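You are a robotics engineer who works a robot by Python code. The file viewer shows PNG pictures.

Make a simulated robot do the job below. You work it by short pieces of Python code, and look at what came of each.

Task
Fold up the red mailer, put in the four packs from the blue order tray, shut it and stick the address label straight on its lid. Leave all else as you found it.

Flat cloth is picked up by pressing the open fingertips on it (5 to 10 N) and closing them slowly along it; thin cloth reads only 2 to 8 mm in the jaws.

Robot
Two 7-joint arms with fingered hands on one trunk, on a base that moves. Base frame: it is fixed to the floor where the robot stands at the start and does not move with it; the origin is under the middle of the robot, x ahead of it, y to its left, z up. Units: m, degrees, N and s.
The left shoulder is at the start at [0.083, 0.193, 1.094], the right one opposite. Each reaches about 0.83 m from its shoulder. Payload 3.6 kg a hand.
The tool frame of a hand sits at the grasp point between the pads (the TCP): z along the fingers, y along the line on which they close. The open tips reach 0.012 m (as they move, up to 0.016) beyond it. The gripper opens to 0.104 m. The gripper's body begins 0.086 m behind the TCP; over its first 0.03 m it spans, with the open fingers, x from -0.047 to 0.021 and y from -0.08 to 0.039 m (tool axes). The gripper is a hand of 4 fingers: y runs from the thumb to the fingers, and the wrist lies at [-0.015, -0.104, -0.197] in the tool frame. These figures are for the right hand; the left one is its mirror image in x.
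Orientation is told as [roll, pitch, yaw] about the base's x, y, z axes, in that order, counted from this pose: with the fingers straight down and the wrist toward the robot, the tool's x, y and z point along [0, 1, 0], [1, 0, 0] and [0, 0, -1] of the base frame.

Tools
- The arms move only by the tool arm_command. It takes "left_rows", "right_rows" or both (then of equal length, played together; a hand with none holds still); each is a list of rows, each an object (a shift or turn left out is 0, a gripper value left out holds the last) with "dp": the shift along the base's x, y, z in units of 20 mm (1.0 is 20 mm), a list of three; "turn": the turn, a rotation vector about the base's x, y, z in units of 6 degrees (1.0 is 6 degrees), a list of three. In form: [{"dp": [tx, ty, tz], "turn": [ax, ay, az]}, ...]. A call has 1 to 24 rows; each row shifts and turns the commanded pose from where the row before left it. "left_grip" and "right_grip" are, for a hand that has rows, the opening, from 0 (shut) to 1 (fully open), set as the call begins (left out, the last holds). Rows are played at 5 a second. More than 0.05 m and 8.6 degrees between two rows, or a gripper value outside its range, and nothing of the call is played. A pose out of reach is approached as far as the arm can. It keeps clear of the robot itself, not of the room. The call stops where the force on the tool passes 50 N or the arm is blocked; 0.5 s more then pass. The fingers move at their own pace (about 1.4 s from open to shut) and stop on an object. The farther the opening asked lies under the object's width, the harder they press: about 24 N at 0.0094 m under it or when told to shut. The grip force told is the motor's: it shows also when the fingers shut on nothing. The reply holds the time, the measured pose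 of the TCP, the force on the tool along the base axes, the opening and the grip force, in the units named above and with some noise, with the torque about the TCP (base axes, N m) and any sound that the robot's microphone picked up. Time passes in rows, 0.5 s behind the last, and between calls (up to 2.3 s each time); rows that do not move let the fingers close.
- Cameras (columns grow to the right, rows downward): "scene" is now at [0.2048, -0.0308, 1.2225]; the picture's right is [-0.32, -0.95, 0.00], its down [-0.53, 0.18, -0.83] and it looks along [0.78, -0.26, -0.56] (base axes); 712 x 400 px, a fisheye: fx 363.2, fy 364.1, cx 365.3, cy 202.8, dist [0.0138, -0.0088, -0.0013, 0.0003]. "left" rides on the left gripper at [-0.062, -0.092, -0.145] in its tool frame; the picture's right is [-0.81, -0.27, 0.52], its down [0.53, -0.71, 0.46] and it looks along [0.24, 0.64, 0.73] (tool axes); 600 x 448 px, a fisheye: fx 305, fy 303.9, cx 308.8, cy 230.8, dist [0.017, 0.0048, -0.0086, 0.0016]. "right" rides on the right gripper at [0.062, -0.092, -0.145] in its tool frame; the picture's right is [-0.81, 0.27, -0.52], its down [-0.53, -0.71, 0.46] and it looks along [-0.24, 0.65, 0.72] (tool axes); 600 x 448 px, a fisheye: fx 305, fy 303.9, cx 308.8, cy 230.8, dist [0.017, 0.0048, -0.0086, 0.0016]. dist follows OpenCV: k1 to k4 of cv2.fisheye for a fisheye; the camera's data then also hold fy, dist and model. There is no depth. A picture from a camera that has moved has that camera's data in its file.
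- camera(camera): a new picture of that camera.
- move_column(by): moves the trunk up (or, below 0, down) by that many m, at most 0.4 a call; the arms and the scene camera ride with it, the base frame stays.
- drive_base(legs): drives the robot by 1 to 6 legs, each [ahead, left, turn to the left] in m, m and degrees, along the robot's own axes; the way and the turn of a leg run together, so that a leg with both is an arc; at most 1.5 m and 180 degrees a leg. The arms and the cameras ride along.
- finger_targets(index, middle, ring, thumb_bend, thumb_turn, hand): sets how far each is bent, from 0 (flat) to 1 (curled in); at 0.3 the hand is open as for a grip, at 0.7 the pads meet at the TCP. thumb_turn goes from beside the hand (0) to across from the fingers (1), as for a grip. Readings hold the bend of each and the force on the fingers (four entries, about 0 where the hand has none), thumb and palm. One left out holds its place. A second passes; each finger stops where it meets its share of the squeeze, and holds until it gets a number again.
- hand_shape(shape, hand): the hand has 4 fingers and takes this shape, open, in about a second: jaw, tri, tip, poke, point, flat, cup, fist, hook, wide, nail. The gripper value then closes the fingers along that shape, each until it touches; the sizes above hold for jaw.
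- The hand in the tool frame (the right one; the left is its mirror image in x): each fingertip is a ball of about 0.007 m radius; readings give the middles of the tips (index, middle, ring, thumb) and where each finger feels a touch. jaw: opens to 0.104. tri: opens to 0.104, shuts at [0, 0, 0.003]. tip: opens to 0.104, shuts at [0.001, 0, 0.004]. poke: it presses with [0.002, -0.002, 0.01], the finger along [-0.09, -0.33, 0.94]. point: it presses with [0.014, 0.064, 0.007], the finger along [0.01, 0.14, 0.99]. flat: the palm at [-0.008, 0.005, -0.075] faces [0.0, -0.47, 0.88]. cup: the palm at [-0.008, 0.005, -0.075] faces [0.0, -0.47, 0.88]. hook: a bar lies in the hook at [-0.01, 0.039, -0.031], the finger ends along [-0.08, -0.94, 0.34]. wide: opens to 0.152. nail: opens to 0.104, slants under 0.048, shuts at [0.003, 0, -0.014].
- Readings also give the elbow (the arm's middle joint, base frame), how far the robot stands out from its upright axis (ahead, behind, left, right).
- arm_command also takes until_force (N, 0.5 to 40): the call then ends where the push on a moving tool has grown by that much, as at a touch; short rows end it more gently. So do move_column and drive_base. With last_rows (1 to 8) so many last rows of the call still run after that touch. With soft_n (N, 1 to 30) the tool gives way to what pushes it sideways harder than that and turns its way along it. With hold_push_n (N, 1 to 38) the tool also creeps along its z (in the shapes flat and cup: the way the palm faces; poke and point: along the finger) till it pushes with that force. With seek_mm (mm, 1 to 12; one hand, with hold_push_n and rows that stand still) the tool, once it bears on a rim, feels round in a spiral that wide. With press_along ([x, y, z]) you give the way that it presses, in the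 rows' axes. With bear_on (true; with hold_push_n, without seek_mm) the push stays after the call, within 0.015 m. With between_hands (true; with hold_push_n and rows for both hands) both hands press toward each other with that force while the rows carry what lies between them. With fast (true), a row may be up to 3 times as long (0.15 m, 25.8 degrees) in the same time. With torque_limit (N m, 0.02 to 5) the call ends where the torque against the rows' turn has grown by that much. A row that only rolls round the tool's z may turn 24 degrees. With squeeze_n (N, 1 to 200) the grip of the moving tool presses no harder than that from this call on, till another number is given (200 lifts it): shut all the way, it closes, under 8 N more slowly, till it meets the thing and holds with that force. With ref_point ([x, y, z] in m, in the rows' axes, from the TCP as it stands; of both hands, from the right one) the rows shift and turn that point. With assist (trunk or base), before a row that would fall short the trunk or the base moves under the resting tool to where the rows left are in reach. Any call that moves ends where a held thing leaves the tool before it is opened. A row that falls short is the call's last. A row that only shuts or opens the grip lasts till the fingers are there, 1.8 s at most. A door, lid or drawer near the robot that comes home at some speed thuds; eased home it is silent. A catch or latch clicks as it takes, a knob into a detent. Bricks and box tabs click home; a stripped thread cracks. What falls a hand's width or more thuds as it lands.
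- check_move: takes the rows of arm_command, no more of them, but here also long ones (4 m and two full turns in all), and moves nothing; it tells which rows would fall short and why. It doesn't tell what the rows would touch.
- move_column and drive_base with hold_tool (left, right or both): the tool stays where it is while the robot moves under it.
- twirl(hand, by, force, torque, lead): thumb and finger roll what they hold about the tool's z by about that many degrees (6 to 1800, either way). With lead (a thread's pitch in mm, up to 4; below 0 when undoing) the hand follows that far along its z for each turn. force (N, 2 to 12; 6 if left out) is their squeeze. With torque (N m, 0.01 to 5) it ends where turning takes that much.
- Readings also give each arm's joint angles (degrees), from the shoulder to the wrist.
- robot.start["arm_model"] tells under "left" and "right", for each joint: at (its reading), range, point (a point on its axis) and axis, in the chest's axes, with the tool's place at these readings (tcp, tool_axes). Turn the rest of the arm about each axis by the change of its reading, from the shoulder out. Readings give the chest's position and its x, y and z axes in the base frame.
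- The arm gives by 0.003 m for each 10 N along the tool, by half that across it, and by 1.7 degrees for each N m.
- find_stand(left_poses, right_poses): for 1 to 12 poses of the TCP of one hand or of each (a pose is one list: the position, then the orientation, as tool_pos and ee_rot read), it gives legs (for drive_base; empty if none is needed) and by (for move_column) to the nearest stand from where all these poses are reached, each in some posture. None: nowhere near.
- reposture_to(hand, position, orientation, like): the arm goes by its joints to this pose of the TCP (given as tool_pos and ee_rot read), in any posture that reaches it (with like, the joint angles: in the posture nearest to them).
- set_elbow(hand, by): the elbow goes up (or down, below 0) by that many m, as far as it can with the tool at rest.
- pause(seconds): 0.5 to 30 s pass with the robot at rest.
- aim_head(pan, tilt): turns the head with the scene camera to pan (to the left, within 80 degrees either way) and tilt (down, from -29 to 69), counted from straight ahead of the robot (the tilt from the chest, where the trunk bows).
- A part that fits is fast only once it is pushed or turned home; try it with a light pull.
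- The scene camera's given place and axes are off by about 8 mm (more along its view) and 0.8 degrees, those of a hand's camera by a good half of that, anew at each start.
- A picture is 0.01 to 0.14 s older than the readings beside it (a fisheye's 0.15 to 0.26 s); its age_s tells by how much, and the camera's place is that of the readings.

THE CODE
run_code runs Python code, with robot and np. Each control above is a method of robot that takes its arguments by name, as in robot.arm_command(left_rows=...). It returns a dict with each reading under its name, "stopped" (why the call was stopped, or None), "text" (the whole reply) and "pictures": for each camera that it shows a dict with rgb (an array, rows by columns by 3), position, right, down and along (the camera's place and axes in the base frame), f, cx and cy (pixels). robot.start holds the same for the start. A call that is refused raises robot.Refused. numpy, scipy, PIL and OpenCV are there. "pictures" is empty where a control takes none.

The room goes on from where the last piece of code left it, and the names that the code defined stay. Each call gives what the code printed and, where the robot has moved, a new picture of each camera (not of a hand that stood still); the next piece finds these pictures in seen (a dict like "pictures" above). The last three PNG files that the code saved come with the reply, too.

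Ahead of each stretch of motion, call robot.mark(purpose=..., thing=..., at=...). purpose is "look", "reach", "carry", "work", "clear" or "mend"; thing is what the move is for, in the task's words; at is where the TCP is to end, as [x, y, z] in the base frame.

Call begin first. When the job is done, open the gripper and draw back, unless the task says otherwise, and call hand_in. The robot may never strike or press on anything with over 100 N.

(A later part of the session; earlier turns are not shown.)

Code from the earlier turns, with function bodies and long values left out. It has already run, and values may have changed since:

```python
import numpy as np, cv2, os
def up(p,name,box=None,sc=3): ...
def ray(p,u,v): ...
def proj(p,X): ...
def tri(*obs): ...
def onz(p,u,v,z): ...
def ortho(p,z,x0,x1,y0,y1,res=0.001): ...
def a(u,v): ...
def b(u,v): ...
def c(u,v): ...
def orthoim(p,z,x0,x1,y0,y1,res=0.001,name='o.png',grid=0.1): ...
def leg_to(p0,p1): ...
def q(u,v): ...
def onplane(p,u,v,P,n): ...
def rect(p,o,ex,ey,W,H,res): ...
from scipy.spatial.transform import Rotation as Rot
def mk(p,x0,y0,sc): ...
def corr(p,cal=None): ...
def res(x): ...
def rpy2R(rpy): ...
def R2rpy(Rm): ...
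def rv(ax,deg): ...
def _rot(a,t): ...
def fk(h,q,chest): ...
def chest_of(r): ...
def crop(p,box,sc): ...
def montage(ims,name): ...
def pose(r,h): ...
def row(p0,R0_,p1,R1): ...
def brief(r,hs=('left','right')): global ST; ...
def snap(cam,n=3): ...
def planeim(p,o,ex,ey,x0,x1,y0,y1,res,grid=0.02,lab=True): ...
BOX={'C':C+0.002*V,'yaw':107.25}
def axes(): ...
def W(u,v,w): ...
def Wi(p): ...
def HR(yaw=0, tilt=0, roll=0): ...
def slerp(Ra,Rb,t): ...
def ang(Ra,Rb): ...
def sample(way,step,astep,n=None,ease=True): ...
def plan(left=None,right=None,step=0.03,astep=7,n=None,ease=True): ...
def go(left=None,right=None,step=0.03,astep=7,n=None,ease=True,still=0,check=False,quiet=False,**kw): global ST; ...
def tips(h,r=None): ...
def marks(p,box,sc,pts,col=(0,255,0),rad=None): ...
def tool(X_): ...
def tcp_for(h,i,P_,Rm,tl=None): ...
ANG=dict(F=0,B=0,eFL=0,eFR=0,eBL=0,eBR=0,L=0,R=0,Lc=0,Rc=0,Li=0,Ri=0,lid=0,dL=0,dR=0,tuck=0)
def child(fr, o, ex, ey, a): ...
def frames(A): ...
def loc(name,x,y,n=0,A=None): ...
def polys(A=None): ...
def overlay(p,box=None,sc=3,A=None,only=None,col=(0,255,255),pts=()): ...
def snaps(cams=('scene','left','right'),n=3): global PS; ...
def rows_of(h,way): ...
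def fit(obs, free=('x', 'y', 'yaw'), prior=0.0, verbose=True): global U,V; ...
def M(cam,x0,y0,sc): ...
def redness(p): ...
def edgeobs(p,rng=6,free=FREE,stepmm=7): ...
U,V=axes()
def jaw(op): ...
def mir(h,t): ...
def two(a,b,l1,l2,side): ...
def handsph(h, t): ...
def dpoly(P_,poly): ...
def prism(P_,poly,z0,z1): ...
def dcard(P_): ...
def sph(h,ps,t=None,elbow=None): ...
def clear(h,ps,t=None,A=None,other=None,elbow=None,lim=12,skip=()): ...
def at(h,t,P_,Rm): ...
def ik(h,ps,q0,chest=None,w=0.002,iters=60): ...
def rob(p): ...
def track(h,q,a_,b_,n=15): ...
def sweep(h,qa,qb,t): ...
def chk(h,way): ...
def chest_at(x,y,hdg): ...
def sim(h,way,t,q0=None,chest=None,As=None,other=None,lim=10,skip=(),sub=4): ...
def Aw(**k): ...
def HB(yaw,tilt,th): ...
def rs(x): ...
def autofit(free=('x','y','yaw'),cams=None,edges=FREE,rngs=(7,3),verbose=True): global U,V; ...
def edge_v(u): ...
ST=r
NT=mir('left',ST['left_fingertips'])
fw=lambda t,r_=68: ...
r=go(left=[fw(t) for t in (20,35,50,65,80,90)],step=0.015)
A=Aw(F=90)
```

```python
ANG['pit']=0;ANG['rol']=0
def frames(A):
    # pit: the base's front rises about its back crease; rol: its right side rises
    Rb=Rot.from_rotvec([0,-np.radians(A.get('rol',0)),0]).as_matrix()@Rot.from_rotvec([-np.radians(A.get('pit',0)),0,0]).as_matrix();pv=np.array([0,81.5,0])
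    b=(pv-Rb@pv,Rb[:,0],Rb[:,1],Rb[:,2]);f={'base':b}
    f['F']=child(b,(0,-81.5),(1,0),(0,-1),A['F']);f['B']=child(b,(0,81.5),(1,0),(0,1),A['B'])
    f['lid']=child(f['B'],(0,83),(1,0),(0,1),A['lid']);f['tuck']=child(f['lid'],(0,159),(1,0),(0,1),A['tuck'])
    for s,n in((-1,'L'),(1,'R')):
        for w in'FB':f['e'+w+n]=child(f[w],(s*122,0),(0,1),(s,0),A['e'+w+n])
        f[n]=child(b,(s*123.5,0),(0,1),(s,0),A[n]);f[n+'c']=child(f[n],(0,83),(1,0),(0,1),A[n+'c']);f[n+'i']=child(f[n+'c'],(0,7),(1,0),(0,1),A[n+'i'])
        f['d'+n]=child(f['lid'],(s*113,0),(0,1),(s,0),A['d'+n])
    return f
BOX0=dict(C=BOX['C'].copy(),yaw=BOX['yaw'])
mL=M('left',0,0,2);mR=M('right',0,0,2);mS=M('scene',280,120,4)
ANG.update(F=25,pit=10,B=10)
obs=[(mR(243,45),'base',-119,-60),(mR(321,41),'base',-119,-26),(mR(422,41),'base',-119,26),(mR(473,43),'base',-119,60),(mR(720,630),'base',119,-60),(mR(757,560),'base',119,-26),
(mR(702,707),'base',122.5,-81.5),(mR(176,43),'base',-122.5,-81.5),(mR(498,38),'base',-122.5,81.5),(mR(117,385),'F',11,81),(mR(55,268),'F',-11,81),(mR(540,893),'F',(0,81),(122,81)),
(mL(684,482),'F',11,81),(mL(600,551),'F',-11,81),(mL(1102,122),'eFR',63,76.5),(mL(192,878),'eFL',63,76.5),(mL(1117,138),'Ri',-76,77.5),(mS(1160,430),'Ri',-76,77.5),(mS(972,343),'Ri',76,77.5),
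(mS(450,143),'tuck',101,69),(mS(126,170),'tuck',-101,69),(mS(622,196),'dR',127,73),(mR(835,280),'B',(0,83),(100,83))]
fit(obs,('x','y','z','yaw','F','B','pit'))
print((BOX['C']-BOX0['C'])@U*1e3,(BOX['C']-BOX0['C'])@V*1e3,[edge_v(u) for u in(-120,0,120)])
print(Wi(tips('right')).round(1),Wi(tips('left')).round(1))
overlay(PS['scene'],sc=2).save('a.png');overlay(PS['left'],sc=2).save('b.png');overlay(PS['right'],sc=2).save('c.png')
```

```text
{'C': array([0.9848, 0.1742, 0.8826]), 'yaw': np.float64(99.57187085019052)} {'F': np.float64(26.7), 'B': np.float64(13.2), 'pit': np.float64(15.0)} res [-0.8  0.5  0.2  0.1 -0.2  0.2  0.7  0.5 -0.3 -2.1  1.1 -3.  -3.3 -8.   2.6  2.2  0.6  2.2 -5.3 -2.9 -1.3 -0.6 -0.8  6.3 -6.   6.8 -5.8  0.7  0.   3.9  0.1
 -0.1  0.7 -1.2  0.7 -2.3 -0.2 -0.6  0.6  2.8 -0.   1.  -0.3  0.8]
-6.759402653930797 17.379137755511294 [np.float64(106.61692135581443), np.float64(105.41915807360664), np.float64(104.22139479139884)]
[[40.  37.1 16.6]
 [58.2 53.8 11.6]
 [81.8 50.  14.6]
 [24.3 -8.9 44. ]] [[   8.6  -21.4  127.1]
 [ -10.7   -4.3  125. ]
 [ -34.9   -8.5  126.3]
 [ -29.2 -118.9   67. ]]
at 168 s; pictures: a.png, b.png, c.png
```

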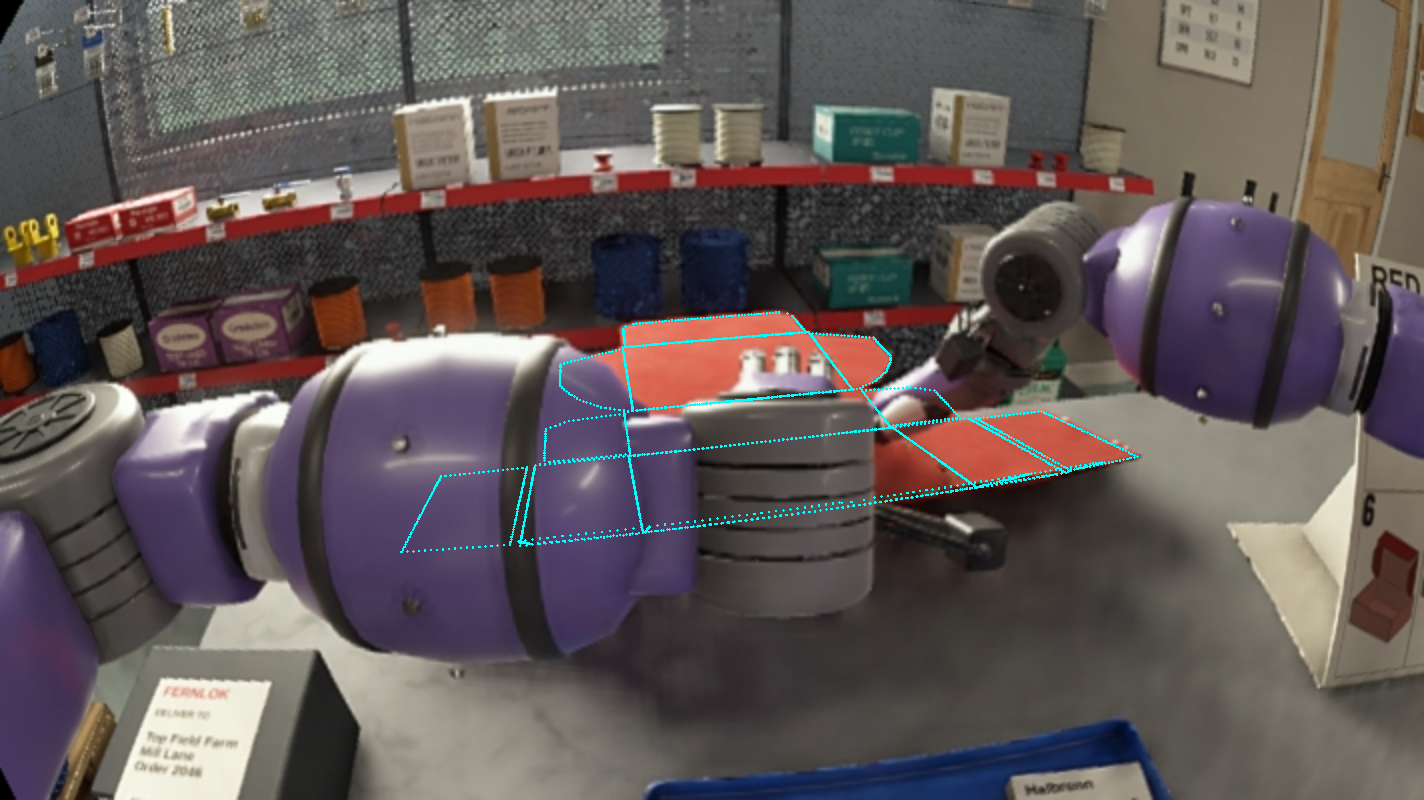

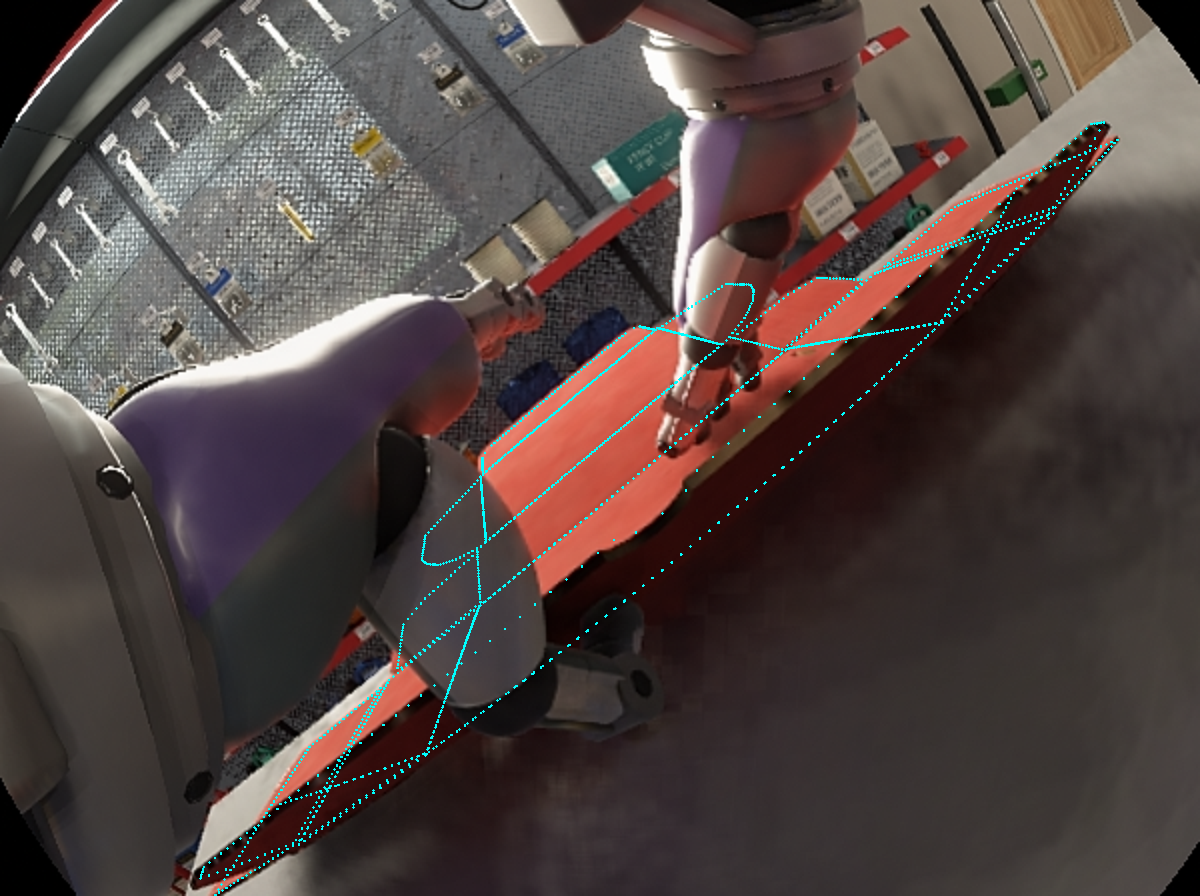

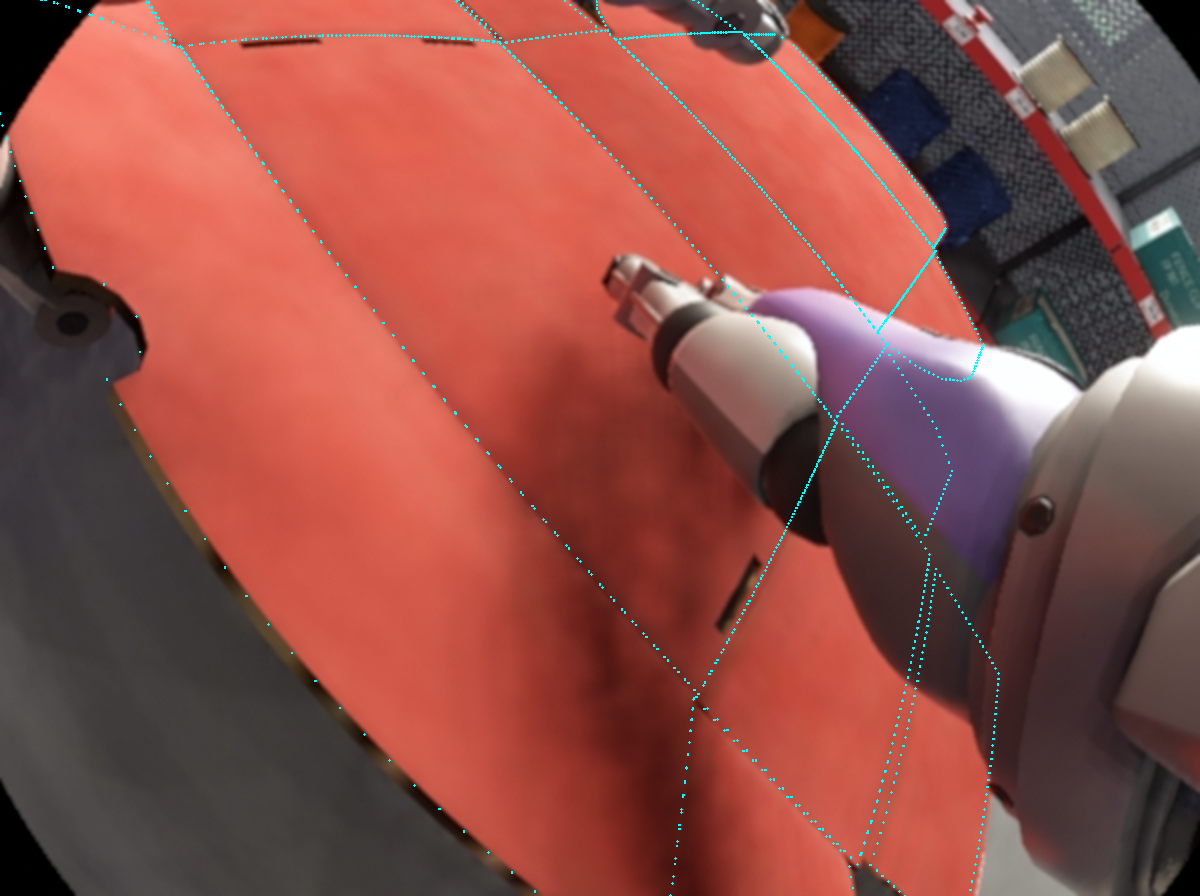

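```python
def inpanel(name,Pw,A=None):
    O,X_,Y_,N=frames(A or ANG)[name];d=Wi(Pw)-O;return np.stack([d@X_,d@Y_,d@N],-1)
print(inpanel('F',tips('left')[3]).round(1), ST['left_fingertips'], NT)
td=mir('left',ST['left_fingertips'])
BOX['C'][2]=0.8822
st=[(11,33,50),(6,42,49),(2,52,48),(0,62,47),(0,72,46)]
As=[Aw(pit=p_,F=f_,B=p_) for p_,f_,r_ in st]
way=[at('left',td[3],W(*loc('F',-29,r_,-10,A)),HR(-16,24-i)) for i,((p_,f_,r_),A) in enumerate(zip(st,As))]
print(pose(ST,'left')[0],[w[0].round(3) for w in way])
sim('left',way,td,As=As,other=sph('right',pose(ST,'right'),elbow=ST['right_elbow']))
```

```text
[-29.2  48.5 -10.1] [[-0.0122, 0.0962, -0.0254], [0.011, 0.1055, -0.0187], [0.0331, 0.0965, -0.0243], [-0.0022, -0.0235, -0.0145]] [[ 0.0122  0.0962 -0.0254]
 [-0.0114  0.1074 -0.0221]
 [-0.0331  0.0965 -0.0243]
 [ 0.0023 -0.0212 -0.0147]]
[0.9765 0.0796 0.9463] [array([0.977, 0.077, 0.937]), array([0.977, 0.078, 0.925]), array([0.977, 0.081, 0.916]), array([0.976, 0.086, 0.914]), array([0.975, 0.093, 0.917])]
0 [119  12 -91 108  25 -84  87] err 0 d 0.401 [ 0.66 -0.13  1.08] {'th-F': 0}
1 [118  12 -92 107  25 -83  87] err 0 d 0.404 [ 0.66 -0.13  1.08] {'th-F': 0}
2 [118  12 -92 106  26 -82  87] err 0 d 0.409 [ 0.66 -0.13  1.07] {'th-F': 0}
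3 [118  12 -92 104  27 -80  86] err 0 d 0.415 [ 0.66 -0.13  1.07] {'th-F': 0}
4 [118  12 -91 102  29 -79  84] err 0 d 0.423 [ 0.66 -0.13  1.07] {'th-F': 0}
at 168 s; pictures: none, as the robot has not moved
```

```python
robot.mark(purpose='work',thing='mailer front wall',at=[float(x) for x in way[-1][0]])
r=robot.arm_command(right_rows=[{'dp':[0,0,0]}]*3,hold_push_n=25,press_along=[0,0,-1],bear_on=True);brief(r)
r=go(left=way,step=0.008);brief(r,['right'])
print(Wi(tips('right')).round(1),Wi(tips('left')).round(1))
snaps(n=2)
ANG.update(F=72,pit=0,B=0)
overlay(PS['left'],sc=2).save('b.png');overlay(PS['right'],sc=2).save('c.png')
```

```text
t 169.3 stopped None
left [0.9767, 0.0805, 0.9441] [0.1, -24.8, 84.0] F [-0.4, -8.0, -3.3] T [0.13, 0.01, 0.03] w 0.1062 4.0 fingers ff [0.0, 0.1, 0.1, 0.0, 7.8, 0.0]
   q [120.0, 12.3, -90.9, 107.6, 25.4, -84.0, 87.3] elbow [0.6557, -0.1271, 1.0817]
right [1.079, 0.1334, 0.8916] [-0.3, 10.4, 119.1] F [-1.3, 10.4, 22.4] T [2.17, 1.05, -0.25] w 0.0 0.1 flat ff [4.7, 19.6, 0.1, 0.0, 0.1, 0.1]
   q [-49.1, 130.9, 78.5, 87.8, 87.8, -59.3, 17.2] elbow [1.3034, -0.1479, 1.1259]
  >> left_touch: [-, -, -, [-0.0008, -0.0192, -0.0153]]
  >> right_touch: [[0.012, 0.0955, -0.0202], [-0.0109, 0.1075, -0.0182], -, -]
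  >> right joints allow a turn about the tool's z of: [60.0, -50.0]
  >> stops so far: 1
t 171.2 stopped None
left [0.9749, 0.0935, 0.9198] [-0.1, -20.4, 83.6] F [-1.6, -6.7, -2.5] T [0.09, 0.0, 0.01] w 0.1065 3.8 fingers ff [0.0, 0.0, 0.1, 0.0, 7.1, 0.0]
   q [118.7, 12.0, -91.3, 102.5, 28.9, -79.3, 84.6] elbow [0.6579, -0.1256, 1.0734]
  >> left_touch: [-, -, -, [-0.0004, -0.019, -0.0101]]
  >> right_touch: [[0.0117, 0.0921, -0.0154], [-0.0098, 0.1071, -0.0175], -, -]
  >> left joints allow a turn about the tool's z of: [60.0, -60.0]
  >> stops so far: 1
t 171.2 stopped None
right [1.0792, 0.1347, 0.8865] [-0.3, 10.2, 119.2] F [-0.4, 7.4, 23.1] T [2.29, 1.04, -0.24] w 0.0961 0.1 flat ff [1.9, 21.2, 0.0, 0.0, 0.0, 0.1]
   q [-49.5, 130.8, 78.2, 87.9, 87.4, -58.7, 17.2] elbow [1.304, -0.1442, 1.1253]
  >> left_touch: [-, -, -, [-0.0004, -0.019, -0.0101]]
  >> right_touch: [[0.0117, 0.0921, -0.0154], [-0.0098, 0.1071, -0.0175], -, -]
  >> left joints allow a turn about the tool's z of: [60.0, -60.0]
  >> stops so far: 1
[[43.4 29.8  8. ]
 [59.1 50.9  5.3]
 [83.3 51.  11.7]
 [26.1 -8.5 40.1]] [[  10.9   -3.1   95. ]
 [  -8.4   13.9   91.9]
 [ -32.5   10.    94. ]
 [ -27.3 -104.    41.5]]
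at 171 s; pictures: scene, right, left, b.png, c.png
```

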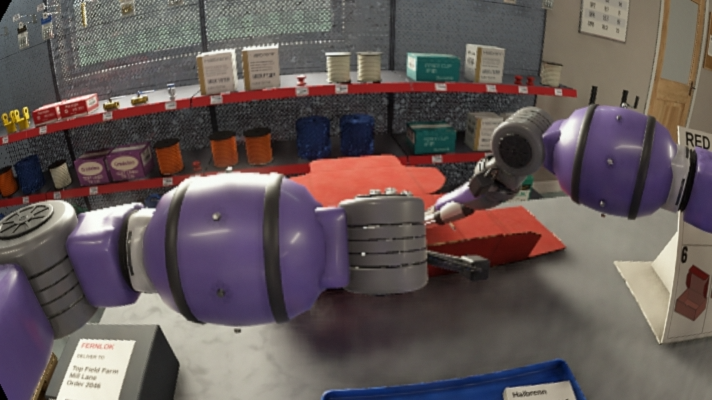

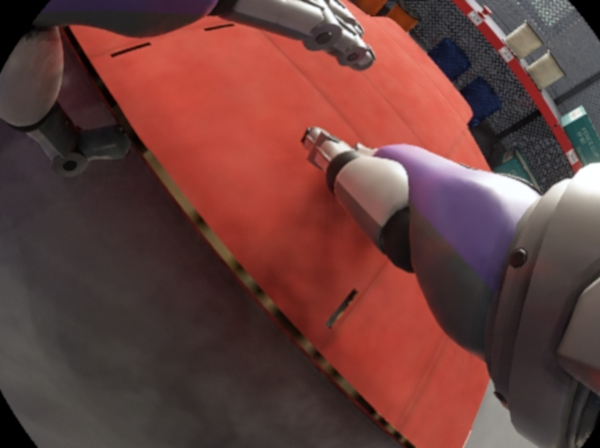

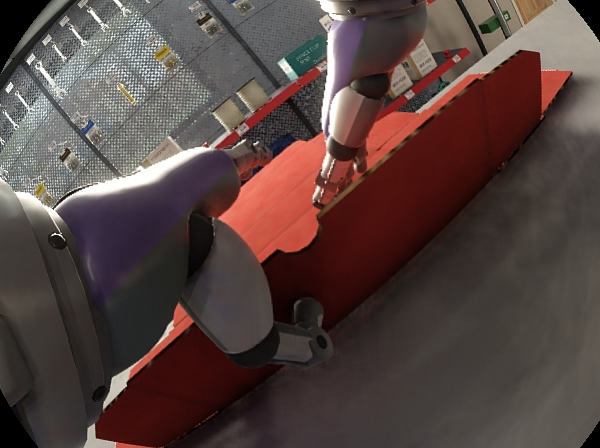

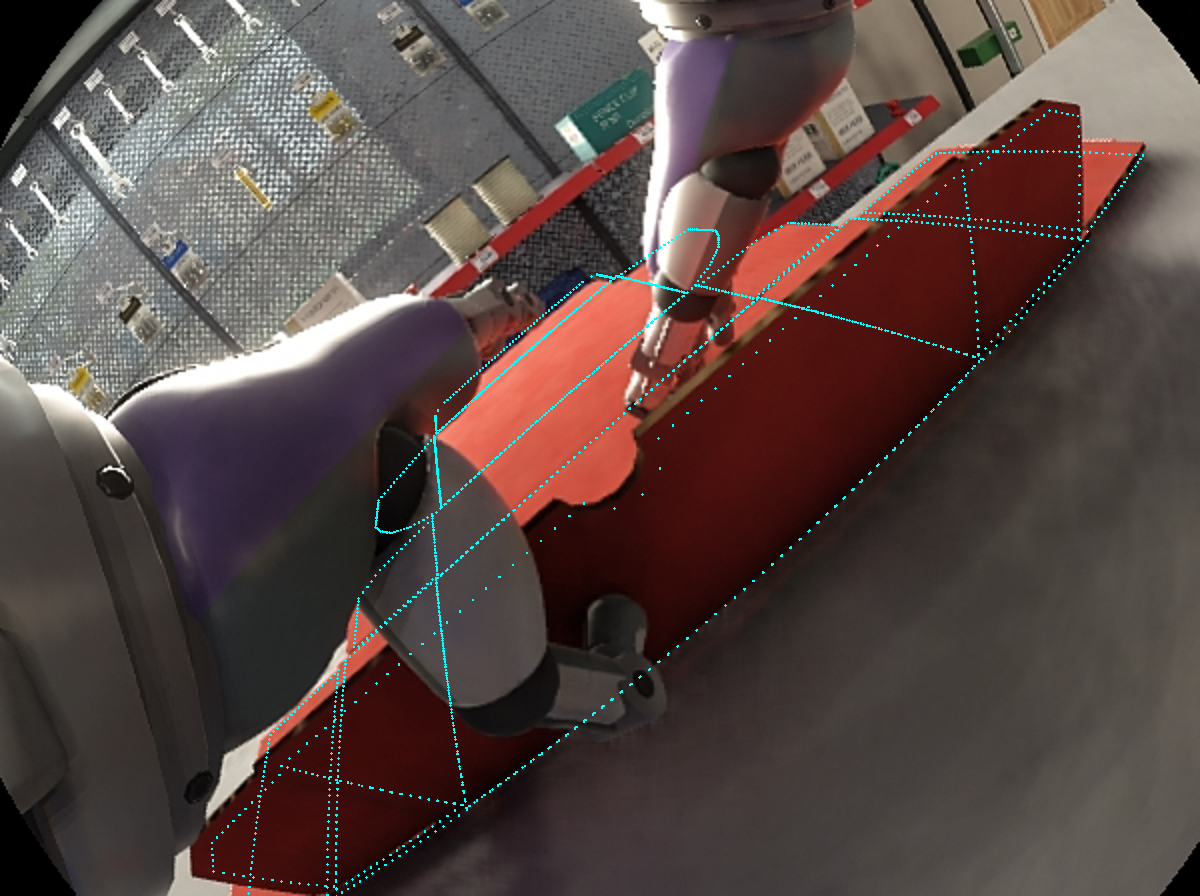

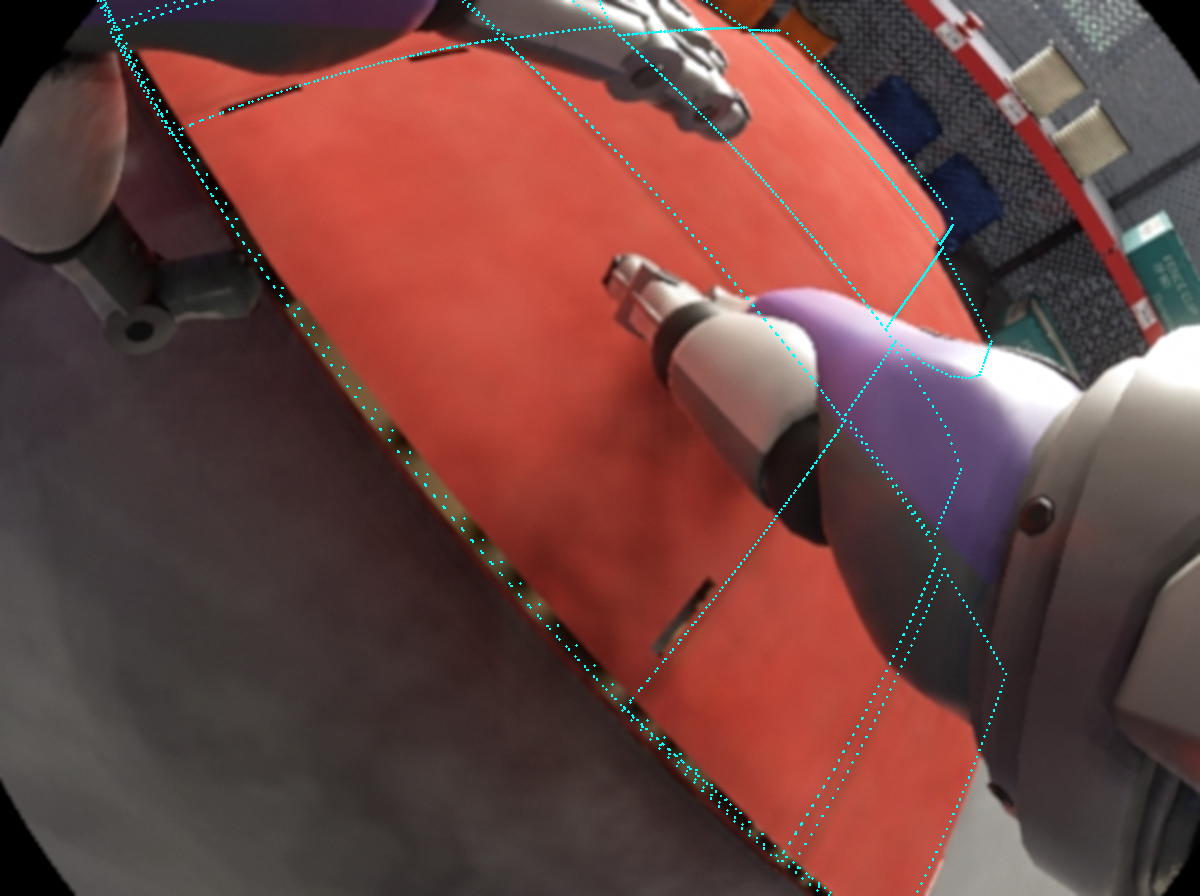

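```python
mL=M('left',0,0,2);mR=M('right',0,0,2)
obs=[(mR(223,111),'base',-119,-60),(mR(300,89),'base',-119,-26),(mR(411,59),'base',-119,26),(mR(467,50),'base',-119,60),(mR(657,653),'base',119,-60),(mR(712,580),'base',119,-26),
(mL(636,432),'F',11,81),(mL(555,498),'F',-11,81),(mL(1043,100),'eFR',63,76.5),(mL(192,840),'eFL',63,76.5),(mL(1143,143),'Ri',-76,77.5),(mL(1085,235),'eFR',3.5,74),(mR(800,892),'F',(0,81),(122,81))]
fit(obs,('x','y','yaw','F','pit'))
print(inpanel('F',tips('left')[3]).round(1))
ANG.update(pit=0)
td=mir('left',ST['left_fingertips'])
n0=inpanel('F',tips('left')[3])[2]
st=[(85,45),(95,44),(105,43),(113,42)]
As=[Aw(F=f_) for f_,r_ in st]
way=[at('left',td[3],W(*loc('F',-27,r_,n0,A)),HR(-16,20)) for i,((f_,r_),A) in enumerate(zip(st,As))]
sim('left',way,td,As=As,other=sph('right',pose(ST,'right'),elbow=ST['right_elbow']),lim=20)
print(clear('right',pose(ST,'right'),A=As[-1],lim=25))
```

```text
{'C': array([0.9842, 0.1704, 0.8822]), 'yaw': np.float64(98.77079371170468)} {'F': np.float64(69.7), 'pit': np.float64(2.4)} res [-0.5 -3.4  1.2 -4.1 -0.6 -0.9  1.2 -1.2 -2.1  0.   0.3 -0.1  0.1 -1.6  1.3 -0.6 20.  -0.1  0.5 13.   3.9  1.3 -2.1  0.8  1.2]
[-24.6  38.9  -7.8]
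0 [119  13 -91 100  30 -77  82] err 0 d 0.430 [ 0.65 -0.13  1.08] {'th-F': -6}
1 [119  12 -91  99  30 -75  82] err 0 d 0.436 [ 0.66 -0.13  1.08] {'th-F': -6}
2 [119  12 -91  97  30 -74  81] err 0 d 0.442 [ 0.66 -0.13  1.08] {'th-F': -6}
3 [119  12 -91  96  30 -73  80] err 0 d 0.447 [ 0.66 -0.13  1.08] {'th-F': -6}
{'f1-base': -2, 'f2-base': 4, 'f0-base': 1, 'palm-F': 6, 'th-F': -3, 'f1-B': 19, 'f2-B': 21, 'palm-eFR': 18, 'f1-table': 0, 'f2-table': 6, 'f0-table': 3}
at 171 s; pictures: none, as the robot has not moved
```

```python
obs[8]=(mL(1043,100),'eFR',75,54);obs[9]=(mL(1080,105),'eFR',63,76.5)
fit(obs,('x','y','yaw','F','pit'))
print(inpanel('F',tips('left')[3]).round(1))
pit_now=ANG['pit'];ANG.update(pit=0)
pR,RR=pose(ST,'right');tipR=tips('right')[1];tr=np.array(ST['right_fingertips'])
def about(ps,Pv,Rd):return (Pv+Rd@(ps[0]-Pv),Rd@ps[1])
for d in(0,6,10,14):
    w=about((pR,RR),tipR,rv(RR[:,0],d))
    print(d,np.round(R2rpy(w[1]),1),clear('right',w,tr,A=Aw(F=118),lim=20),chk('right',[w]))
```

```text
{'C': array([0.984 , 0.1705, 0.8822]), 'yaw': np.float64(98.9120996328521)} {'F': np.float64(70.4), 'pit': np.float64(2.1)} res [-0.8 -2.4  0.8 -3.5 -1.  -0.7  0.9 -1.3 -2.5 -0.5 -0.1 -0.6  0.9 -0.6  2.4  0.1  4.3 -2.2  0.8 -1.4  3.4  2.1 -2.5  1.8  2.6]
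[-24.7  39.8  -7.8]
0 [ -0.3  10.2 119.2] {'f1-base': -2, 'f2-base': 4, 'f0-base': 1, 'palm-F': 4, 'th-F': -5, 'f1-B': 20, 'palm-eFR': 17, 'f1-table': 0, 'f2-table': 6, 'f0-table': 3} every row is in reach
6 [ -0.3  16.2 119.2] {'f1-base': -2, 'f2-base': 5, 'f0-base': 2, 'palm-F': 16, 'th-F': 6, 'f1-B': 20, 'f1-table': 0, 'f2-table': 7, 'f0-table': 4} every row is in reach
10 [ -0.3  20.2 119.1] {'f1-base': -2, 'f2-base': 6, 'f0-base': 3, 'th-F': 13, 'f1-B': 20, 'f1-table': 0, 'f2-table': 8, 'f0-table': 5} every row is in reach
14 [ -0.3  24.2 119.1] {'f1-base': -2, 'f2-base': 6, 'f0-base': 4, 'f1-B': 20, 'f1-table': 0, 'f2-table': 8, 'f0-table': 6} every row is in reach
at 171 s; pictures: scene
```

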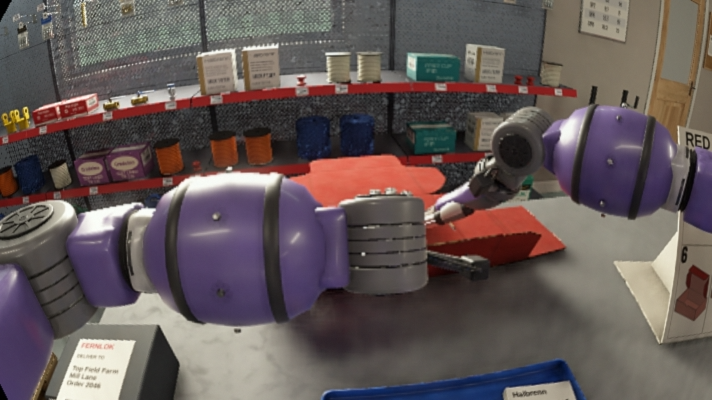

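```python
w=about((pR,RR),tipR,rv(RR[:,0],10))
robot.mark(purpose='work',thing='mailer front wall',at=[float(x) for x in way[-1][0]])
r=go(right=[w],n=4,hold_push_n=22,press_along=[0,0,-1],bear_on=True)
td=mir('left',ST['left_fingertips'])
st=[(82,44),(93,42.5),(104,41),(113,40)]
way=[at('left',td[3],W(*loc('F',-24.7,r_,-8.2,Aw(F=f_))),HR(-15.3,20)) for f_,r_ in st]
r=go(left=way,step=0.008);brief(r,['right'])
print(Wi(tips('right')).round(1),Wi(tips('left')).round(1))
snaps(n=2);ANG.update(F=113)
overlay(PS['left'],sc=2).save('b.png');overlay(PS['right'],sc=2).save('c.png')
```

```text
t 172.4 stopped None
right [1.0775, 0.1349, 0.9008] [-0.4, 18.6, 119.0] F [0.8, 3.4, 28.8] T [3.05, 1.23, -0.21] w 0.0961 0.0 flat ff [0.0, 29.6, 0.0, 0.0, 0.0, 0.1]
   q [-47.4, 137.4, 77.8, 78.5, 93.9, -68.2, 12.5] elbow [1.2752, -0.1228, 1.1365]
  >> left_touch: [-, -, -, [0.0004, -0.0187, -0.0091]]
  >> right_touch: [-, [-0.009, 0.108, -0.0176], -, -]
  >> right joints allow a turn about the tool's z of: [40.0, -30.0]
  >> stops so far: 1
t 173.8 stopped None
left [0.9715, 0.1204, 0.9178] [-0.1, -19.8, 83.8] F [1.1, -6.7, -0.1] T [-0.06, 0.01, 0.03] w 0.1063 3.6 fingers ff [0.1, 0.0, 0.0, 0.0, 6.5, 0.0]
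   q [118.6, 11.4, -91.5, 96.1, 30.1, -74.5, 82.0] elbow [0.6612, -0.1263, 1.0792]
  >> left_touch: [-, -, -, [0.0004, -0.0188, -0.0046]]
  >> right_touch: [-, [-0.0103, 0.1091, -0.0184], -, -]
  >> left joints allow a turn about the tool's z of: [50.0, -70.0]
  >> stops so far: 1
t 173.8 stopped None
right [1.0775, 0.1344, 0.9034] [-0.5, 19.9, 118.9] F [-1.4, 6.8, 23.1] T [2.48, 1.08, -0.12] w 0.0961 0.1 flat ff [0.0, 23.7, 0.0, 0.1, 0.0, 0.0]
   q [-47.4, 138.4, 77.5, 77.1, 94.6, -69.5, 12.0] elbow [1.2691, -0.1217, 1.1377]
  >> left_touch: [-, -, -, [0.0004, -0.0188, -0.0046]]
  >> right_touch: [-, [-0.0103, 0.1091, -0.0184], -, -]
  >> left joints allow a turn about the tool's z of: [50.0, -70.0]
  >> stops so far: 1
[[41.4 38.9 12.1]
 [59.3 54.7  4.5]
 [82.9 55.3 11.6]
 [24.2  0.3 45.6]] [[ 13.   28.3  92.1]
 [ -6.5  45.   88.9]
 [-30.6  40.8  91.1]
 [-24.3 -74.9  40.5]]
at 174 s; pictures: scene, right, left, b.png, c.png
```

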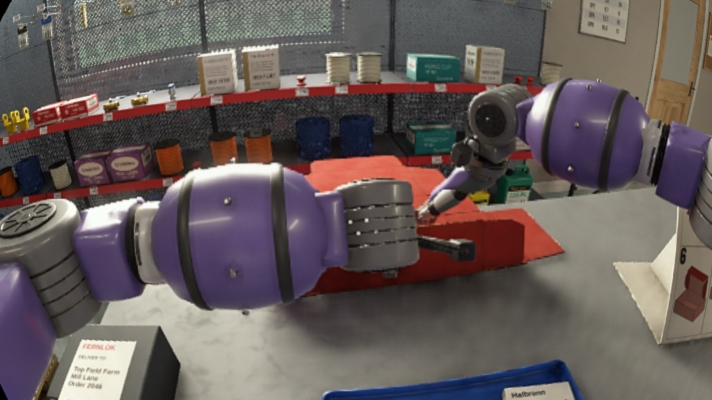

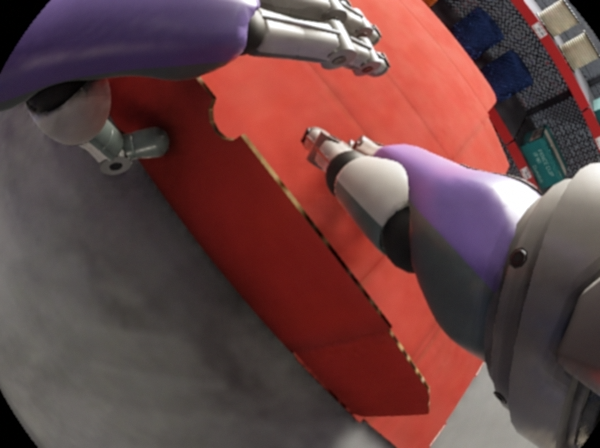

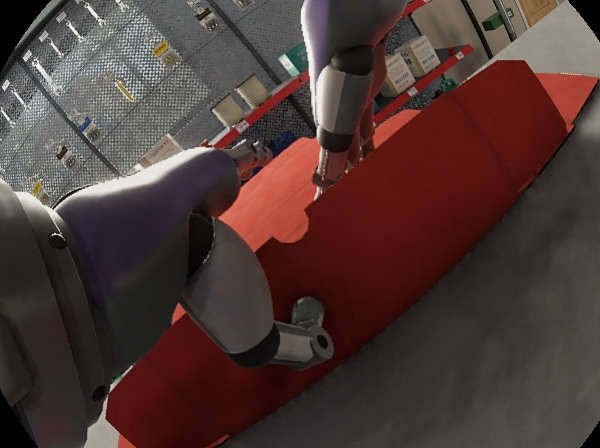

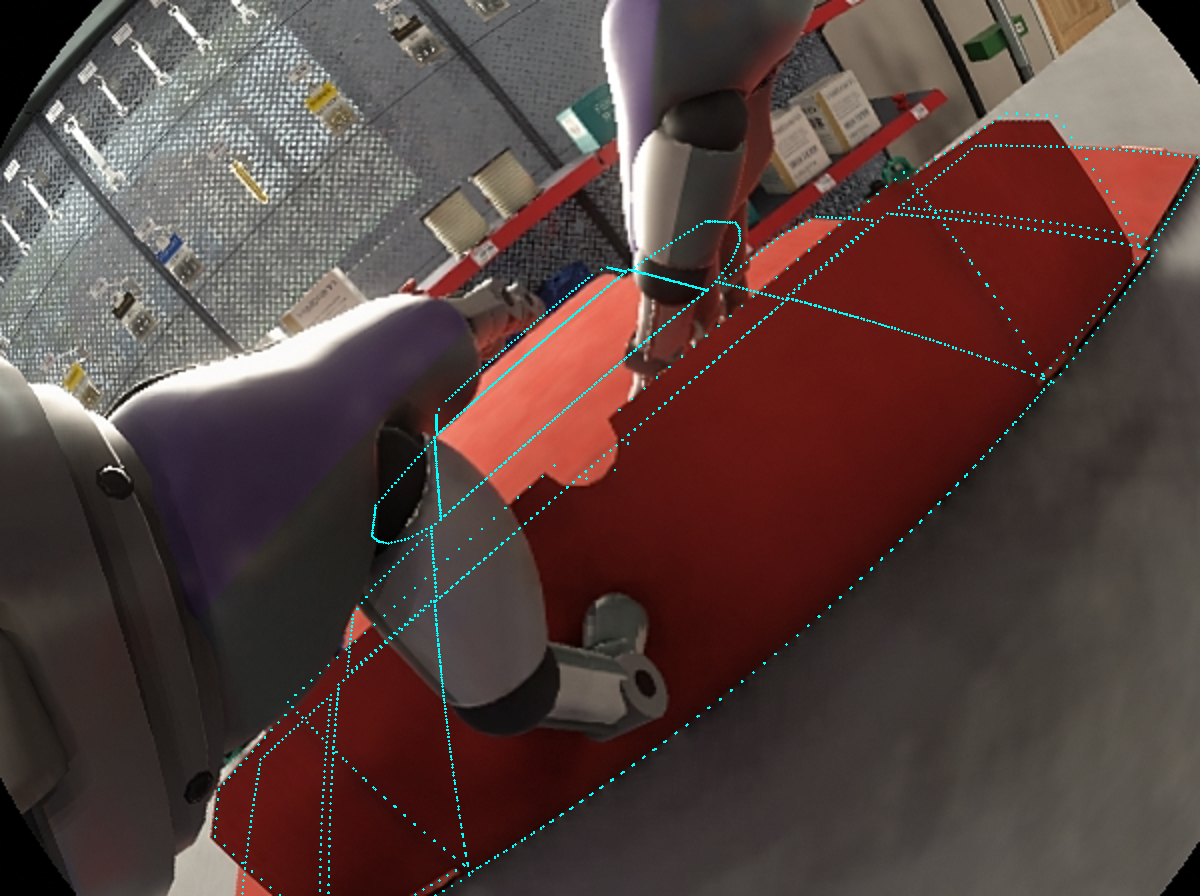

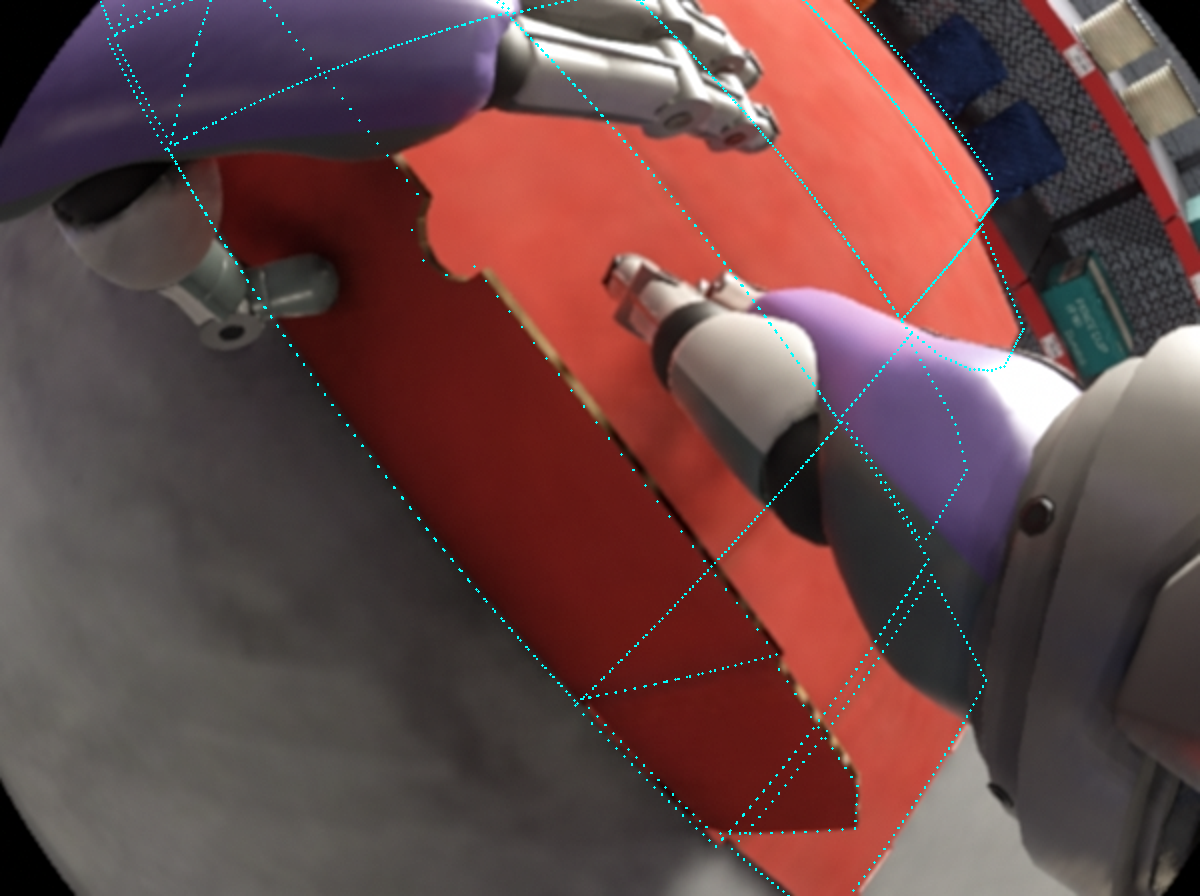

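```python
mL=M('left',0,0,2);mR=M('right',0,0,2)
obs=[(mL(611,417),'F',11,81),(mL(547,476),'F',-11,81),(mL(993,120),'eFR',75,54),(mL(1050,120),'eFR',63,76.5),(mL(1133,258),'eFR',3.5,74),(mL(1198,157),'Ri',-76,77.5),(mL(212,835),'eFL',63,76.5),(mL(218,790),'eFL',75,54),
(mR(487,270),'F',11,81),(mR(431,197),'F',-11,81),(mR(858,778),'eFR',75,54),(mR(857,828),'eFR',63,76.5),(mR(712,833),'eFR',3.5,74),(mR(996,192),'tuck',101,69)]
fit(obs,('x','y','yaw','F','pit'));Fmax=ANG['F']
p0,R0l=pose(ST,'left')
w=[at('left',NT[3],W(*loc('F',-24.7,r_,-9,Aw(F=f_,pit=0))),HR(-15.3,20)) for f_,r_ in((95,43),(72,50))]
robot.mark(purpose='clear',thing='mailer front wall',at=[float(x) for x in w[-1][0]])
r=go(left=w,step=0.015)
snaps(n=2);ANG.update(F=88,pit=0)
overlay(PS['left'],sc=2).save('b.png');overlay(PS['right'],sc=2).save('c.png')
```

```text
{'C': array([0.9832, 0.1708, 0.8822]), 'yaw': np.float64(99.06464848598293)} {'F': np.float64(114.8), 'pit': np.float64(-0.1)} res [ 3.  -3.   3.2 -5.1  3.5 -1.7  0.2 -0.7  1.9 -0.8  2.   0.7  2.4 -0.2  1.6 -1.5 -3.2 -4.5 -3.4 -3.5  0.6 -1.2 -0.3 -4.  -1.2 -3.2 -0.8 -4.6]
t 175.8 stopped None
left [0.9761, 0.0918, 0.9202] [0.0, -19.8, 83.9] F [0.2, -0.7, -0.3] T [-0.01, 0.03, 0.0] w 0.104 0.2 fingers ff [0.0, 0.0, 0.0, 0.1, 0.5, 0.0]
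   q [118.1, 11.6, -91.0, 102.2, 29.0, -80.0, 84.5] elbow [0.659, -0.1251, 1.0776]
  >> left_touch: [-, -, -, [0.0, -0.0145, -0.0146]]
  >> right_touch: [-, [-0.0104, 0.1091, -0.0169], -, -]
  >> left joints allow a turn about the tool's z of: [60.0, -80.0]
  >> stops so far: 1
at 176 s; pictures: scene, left, b.png, c.png
```

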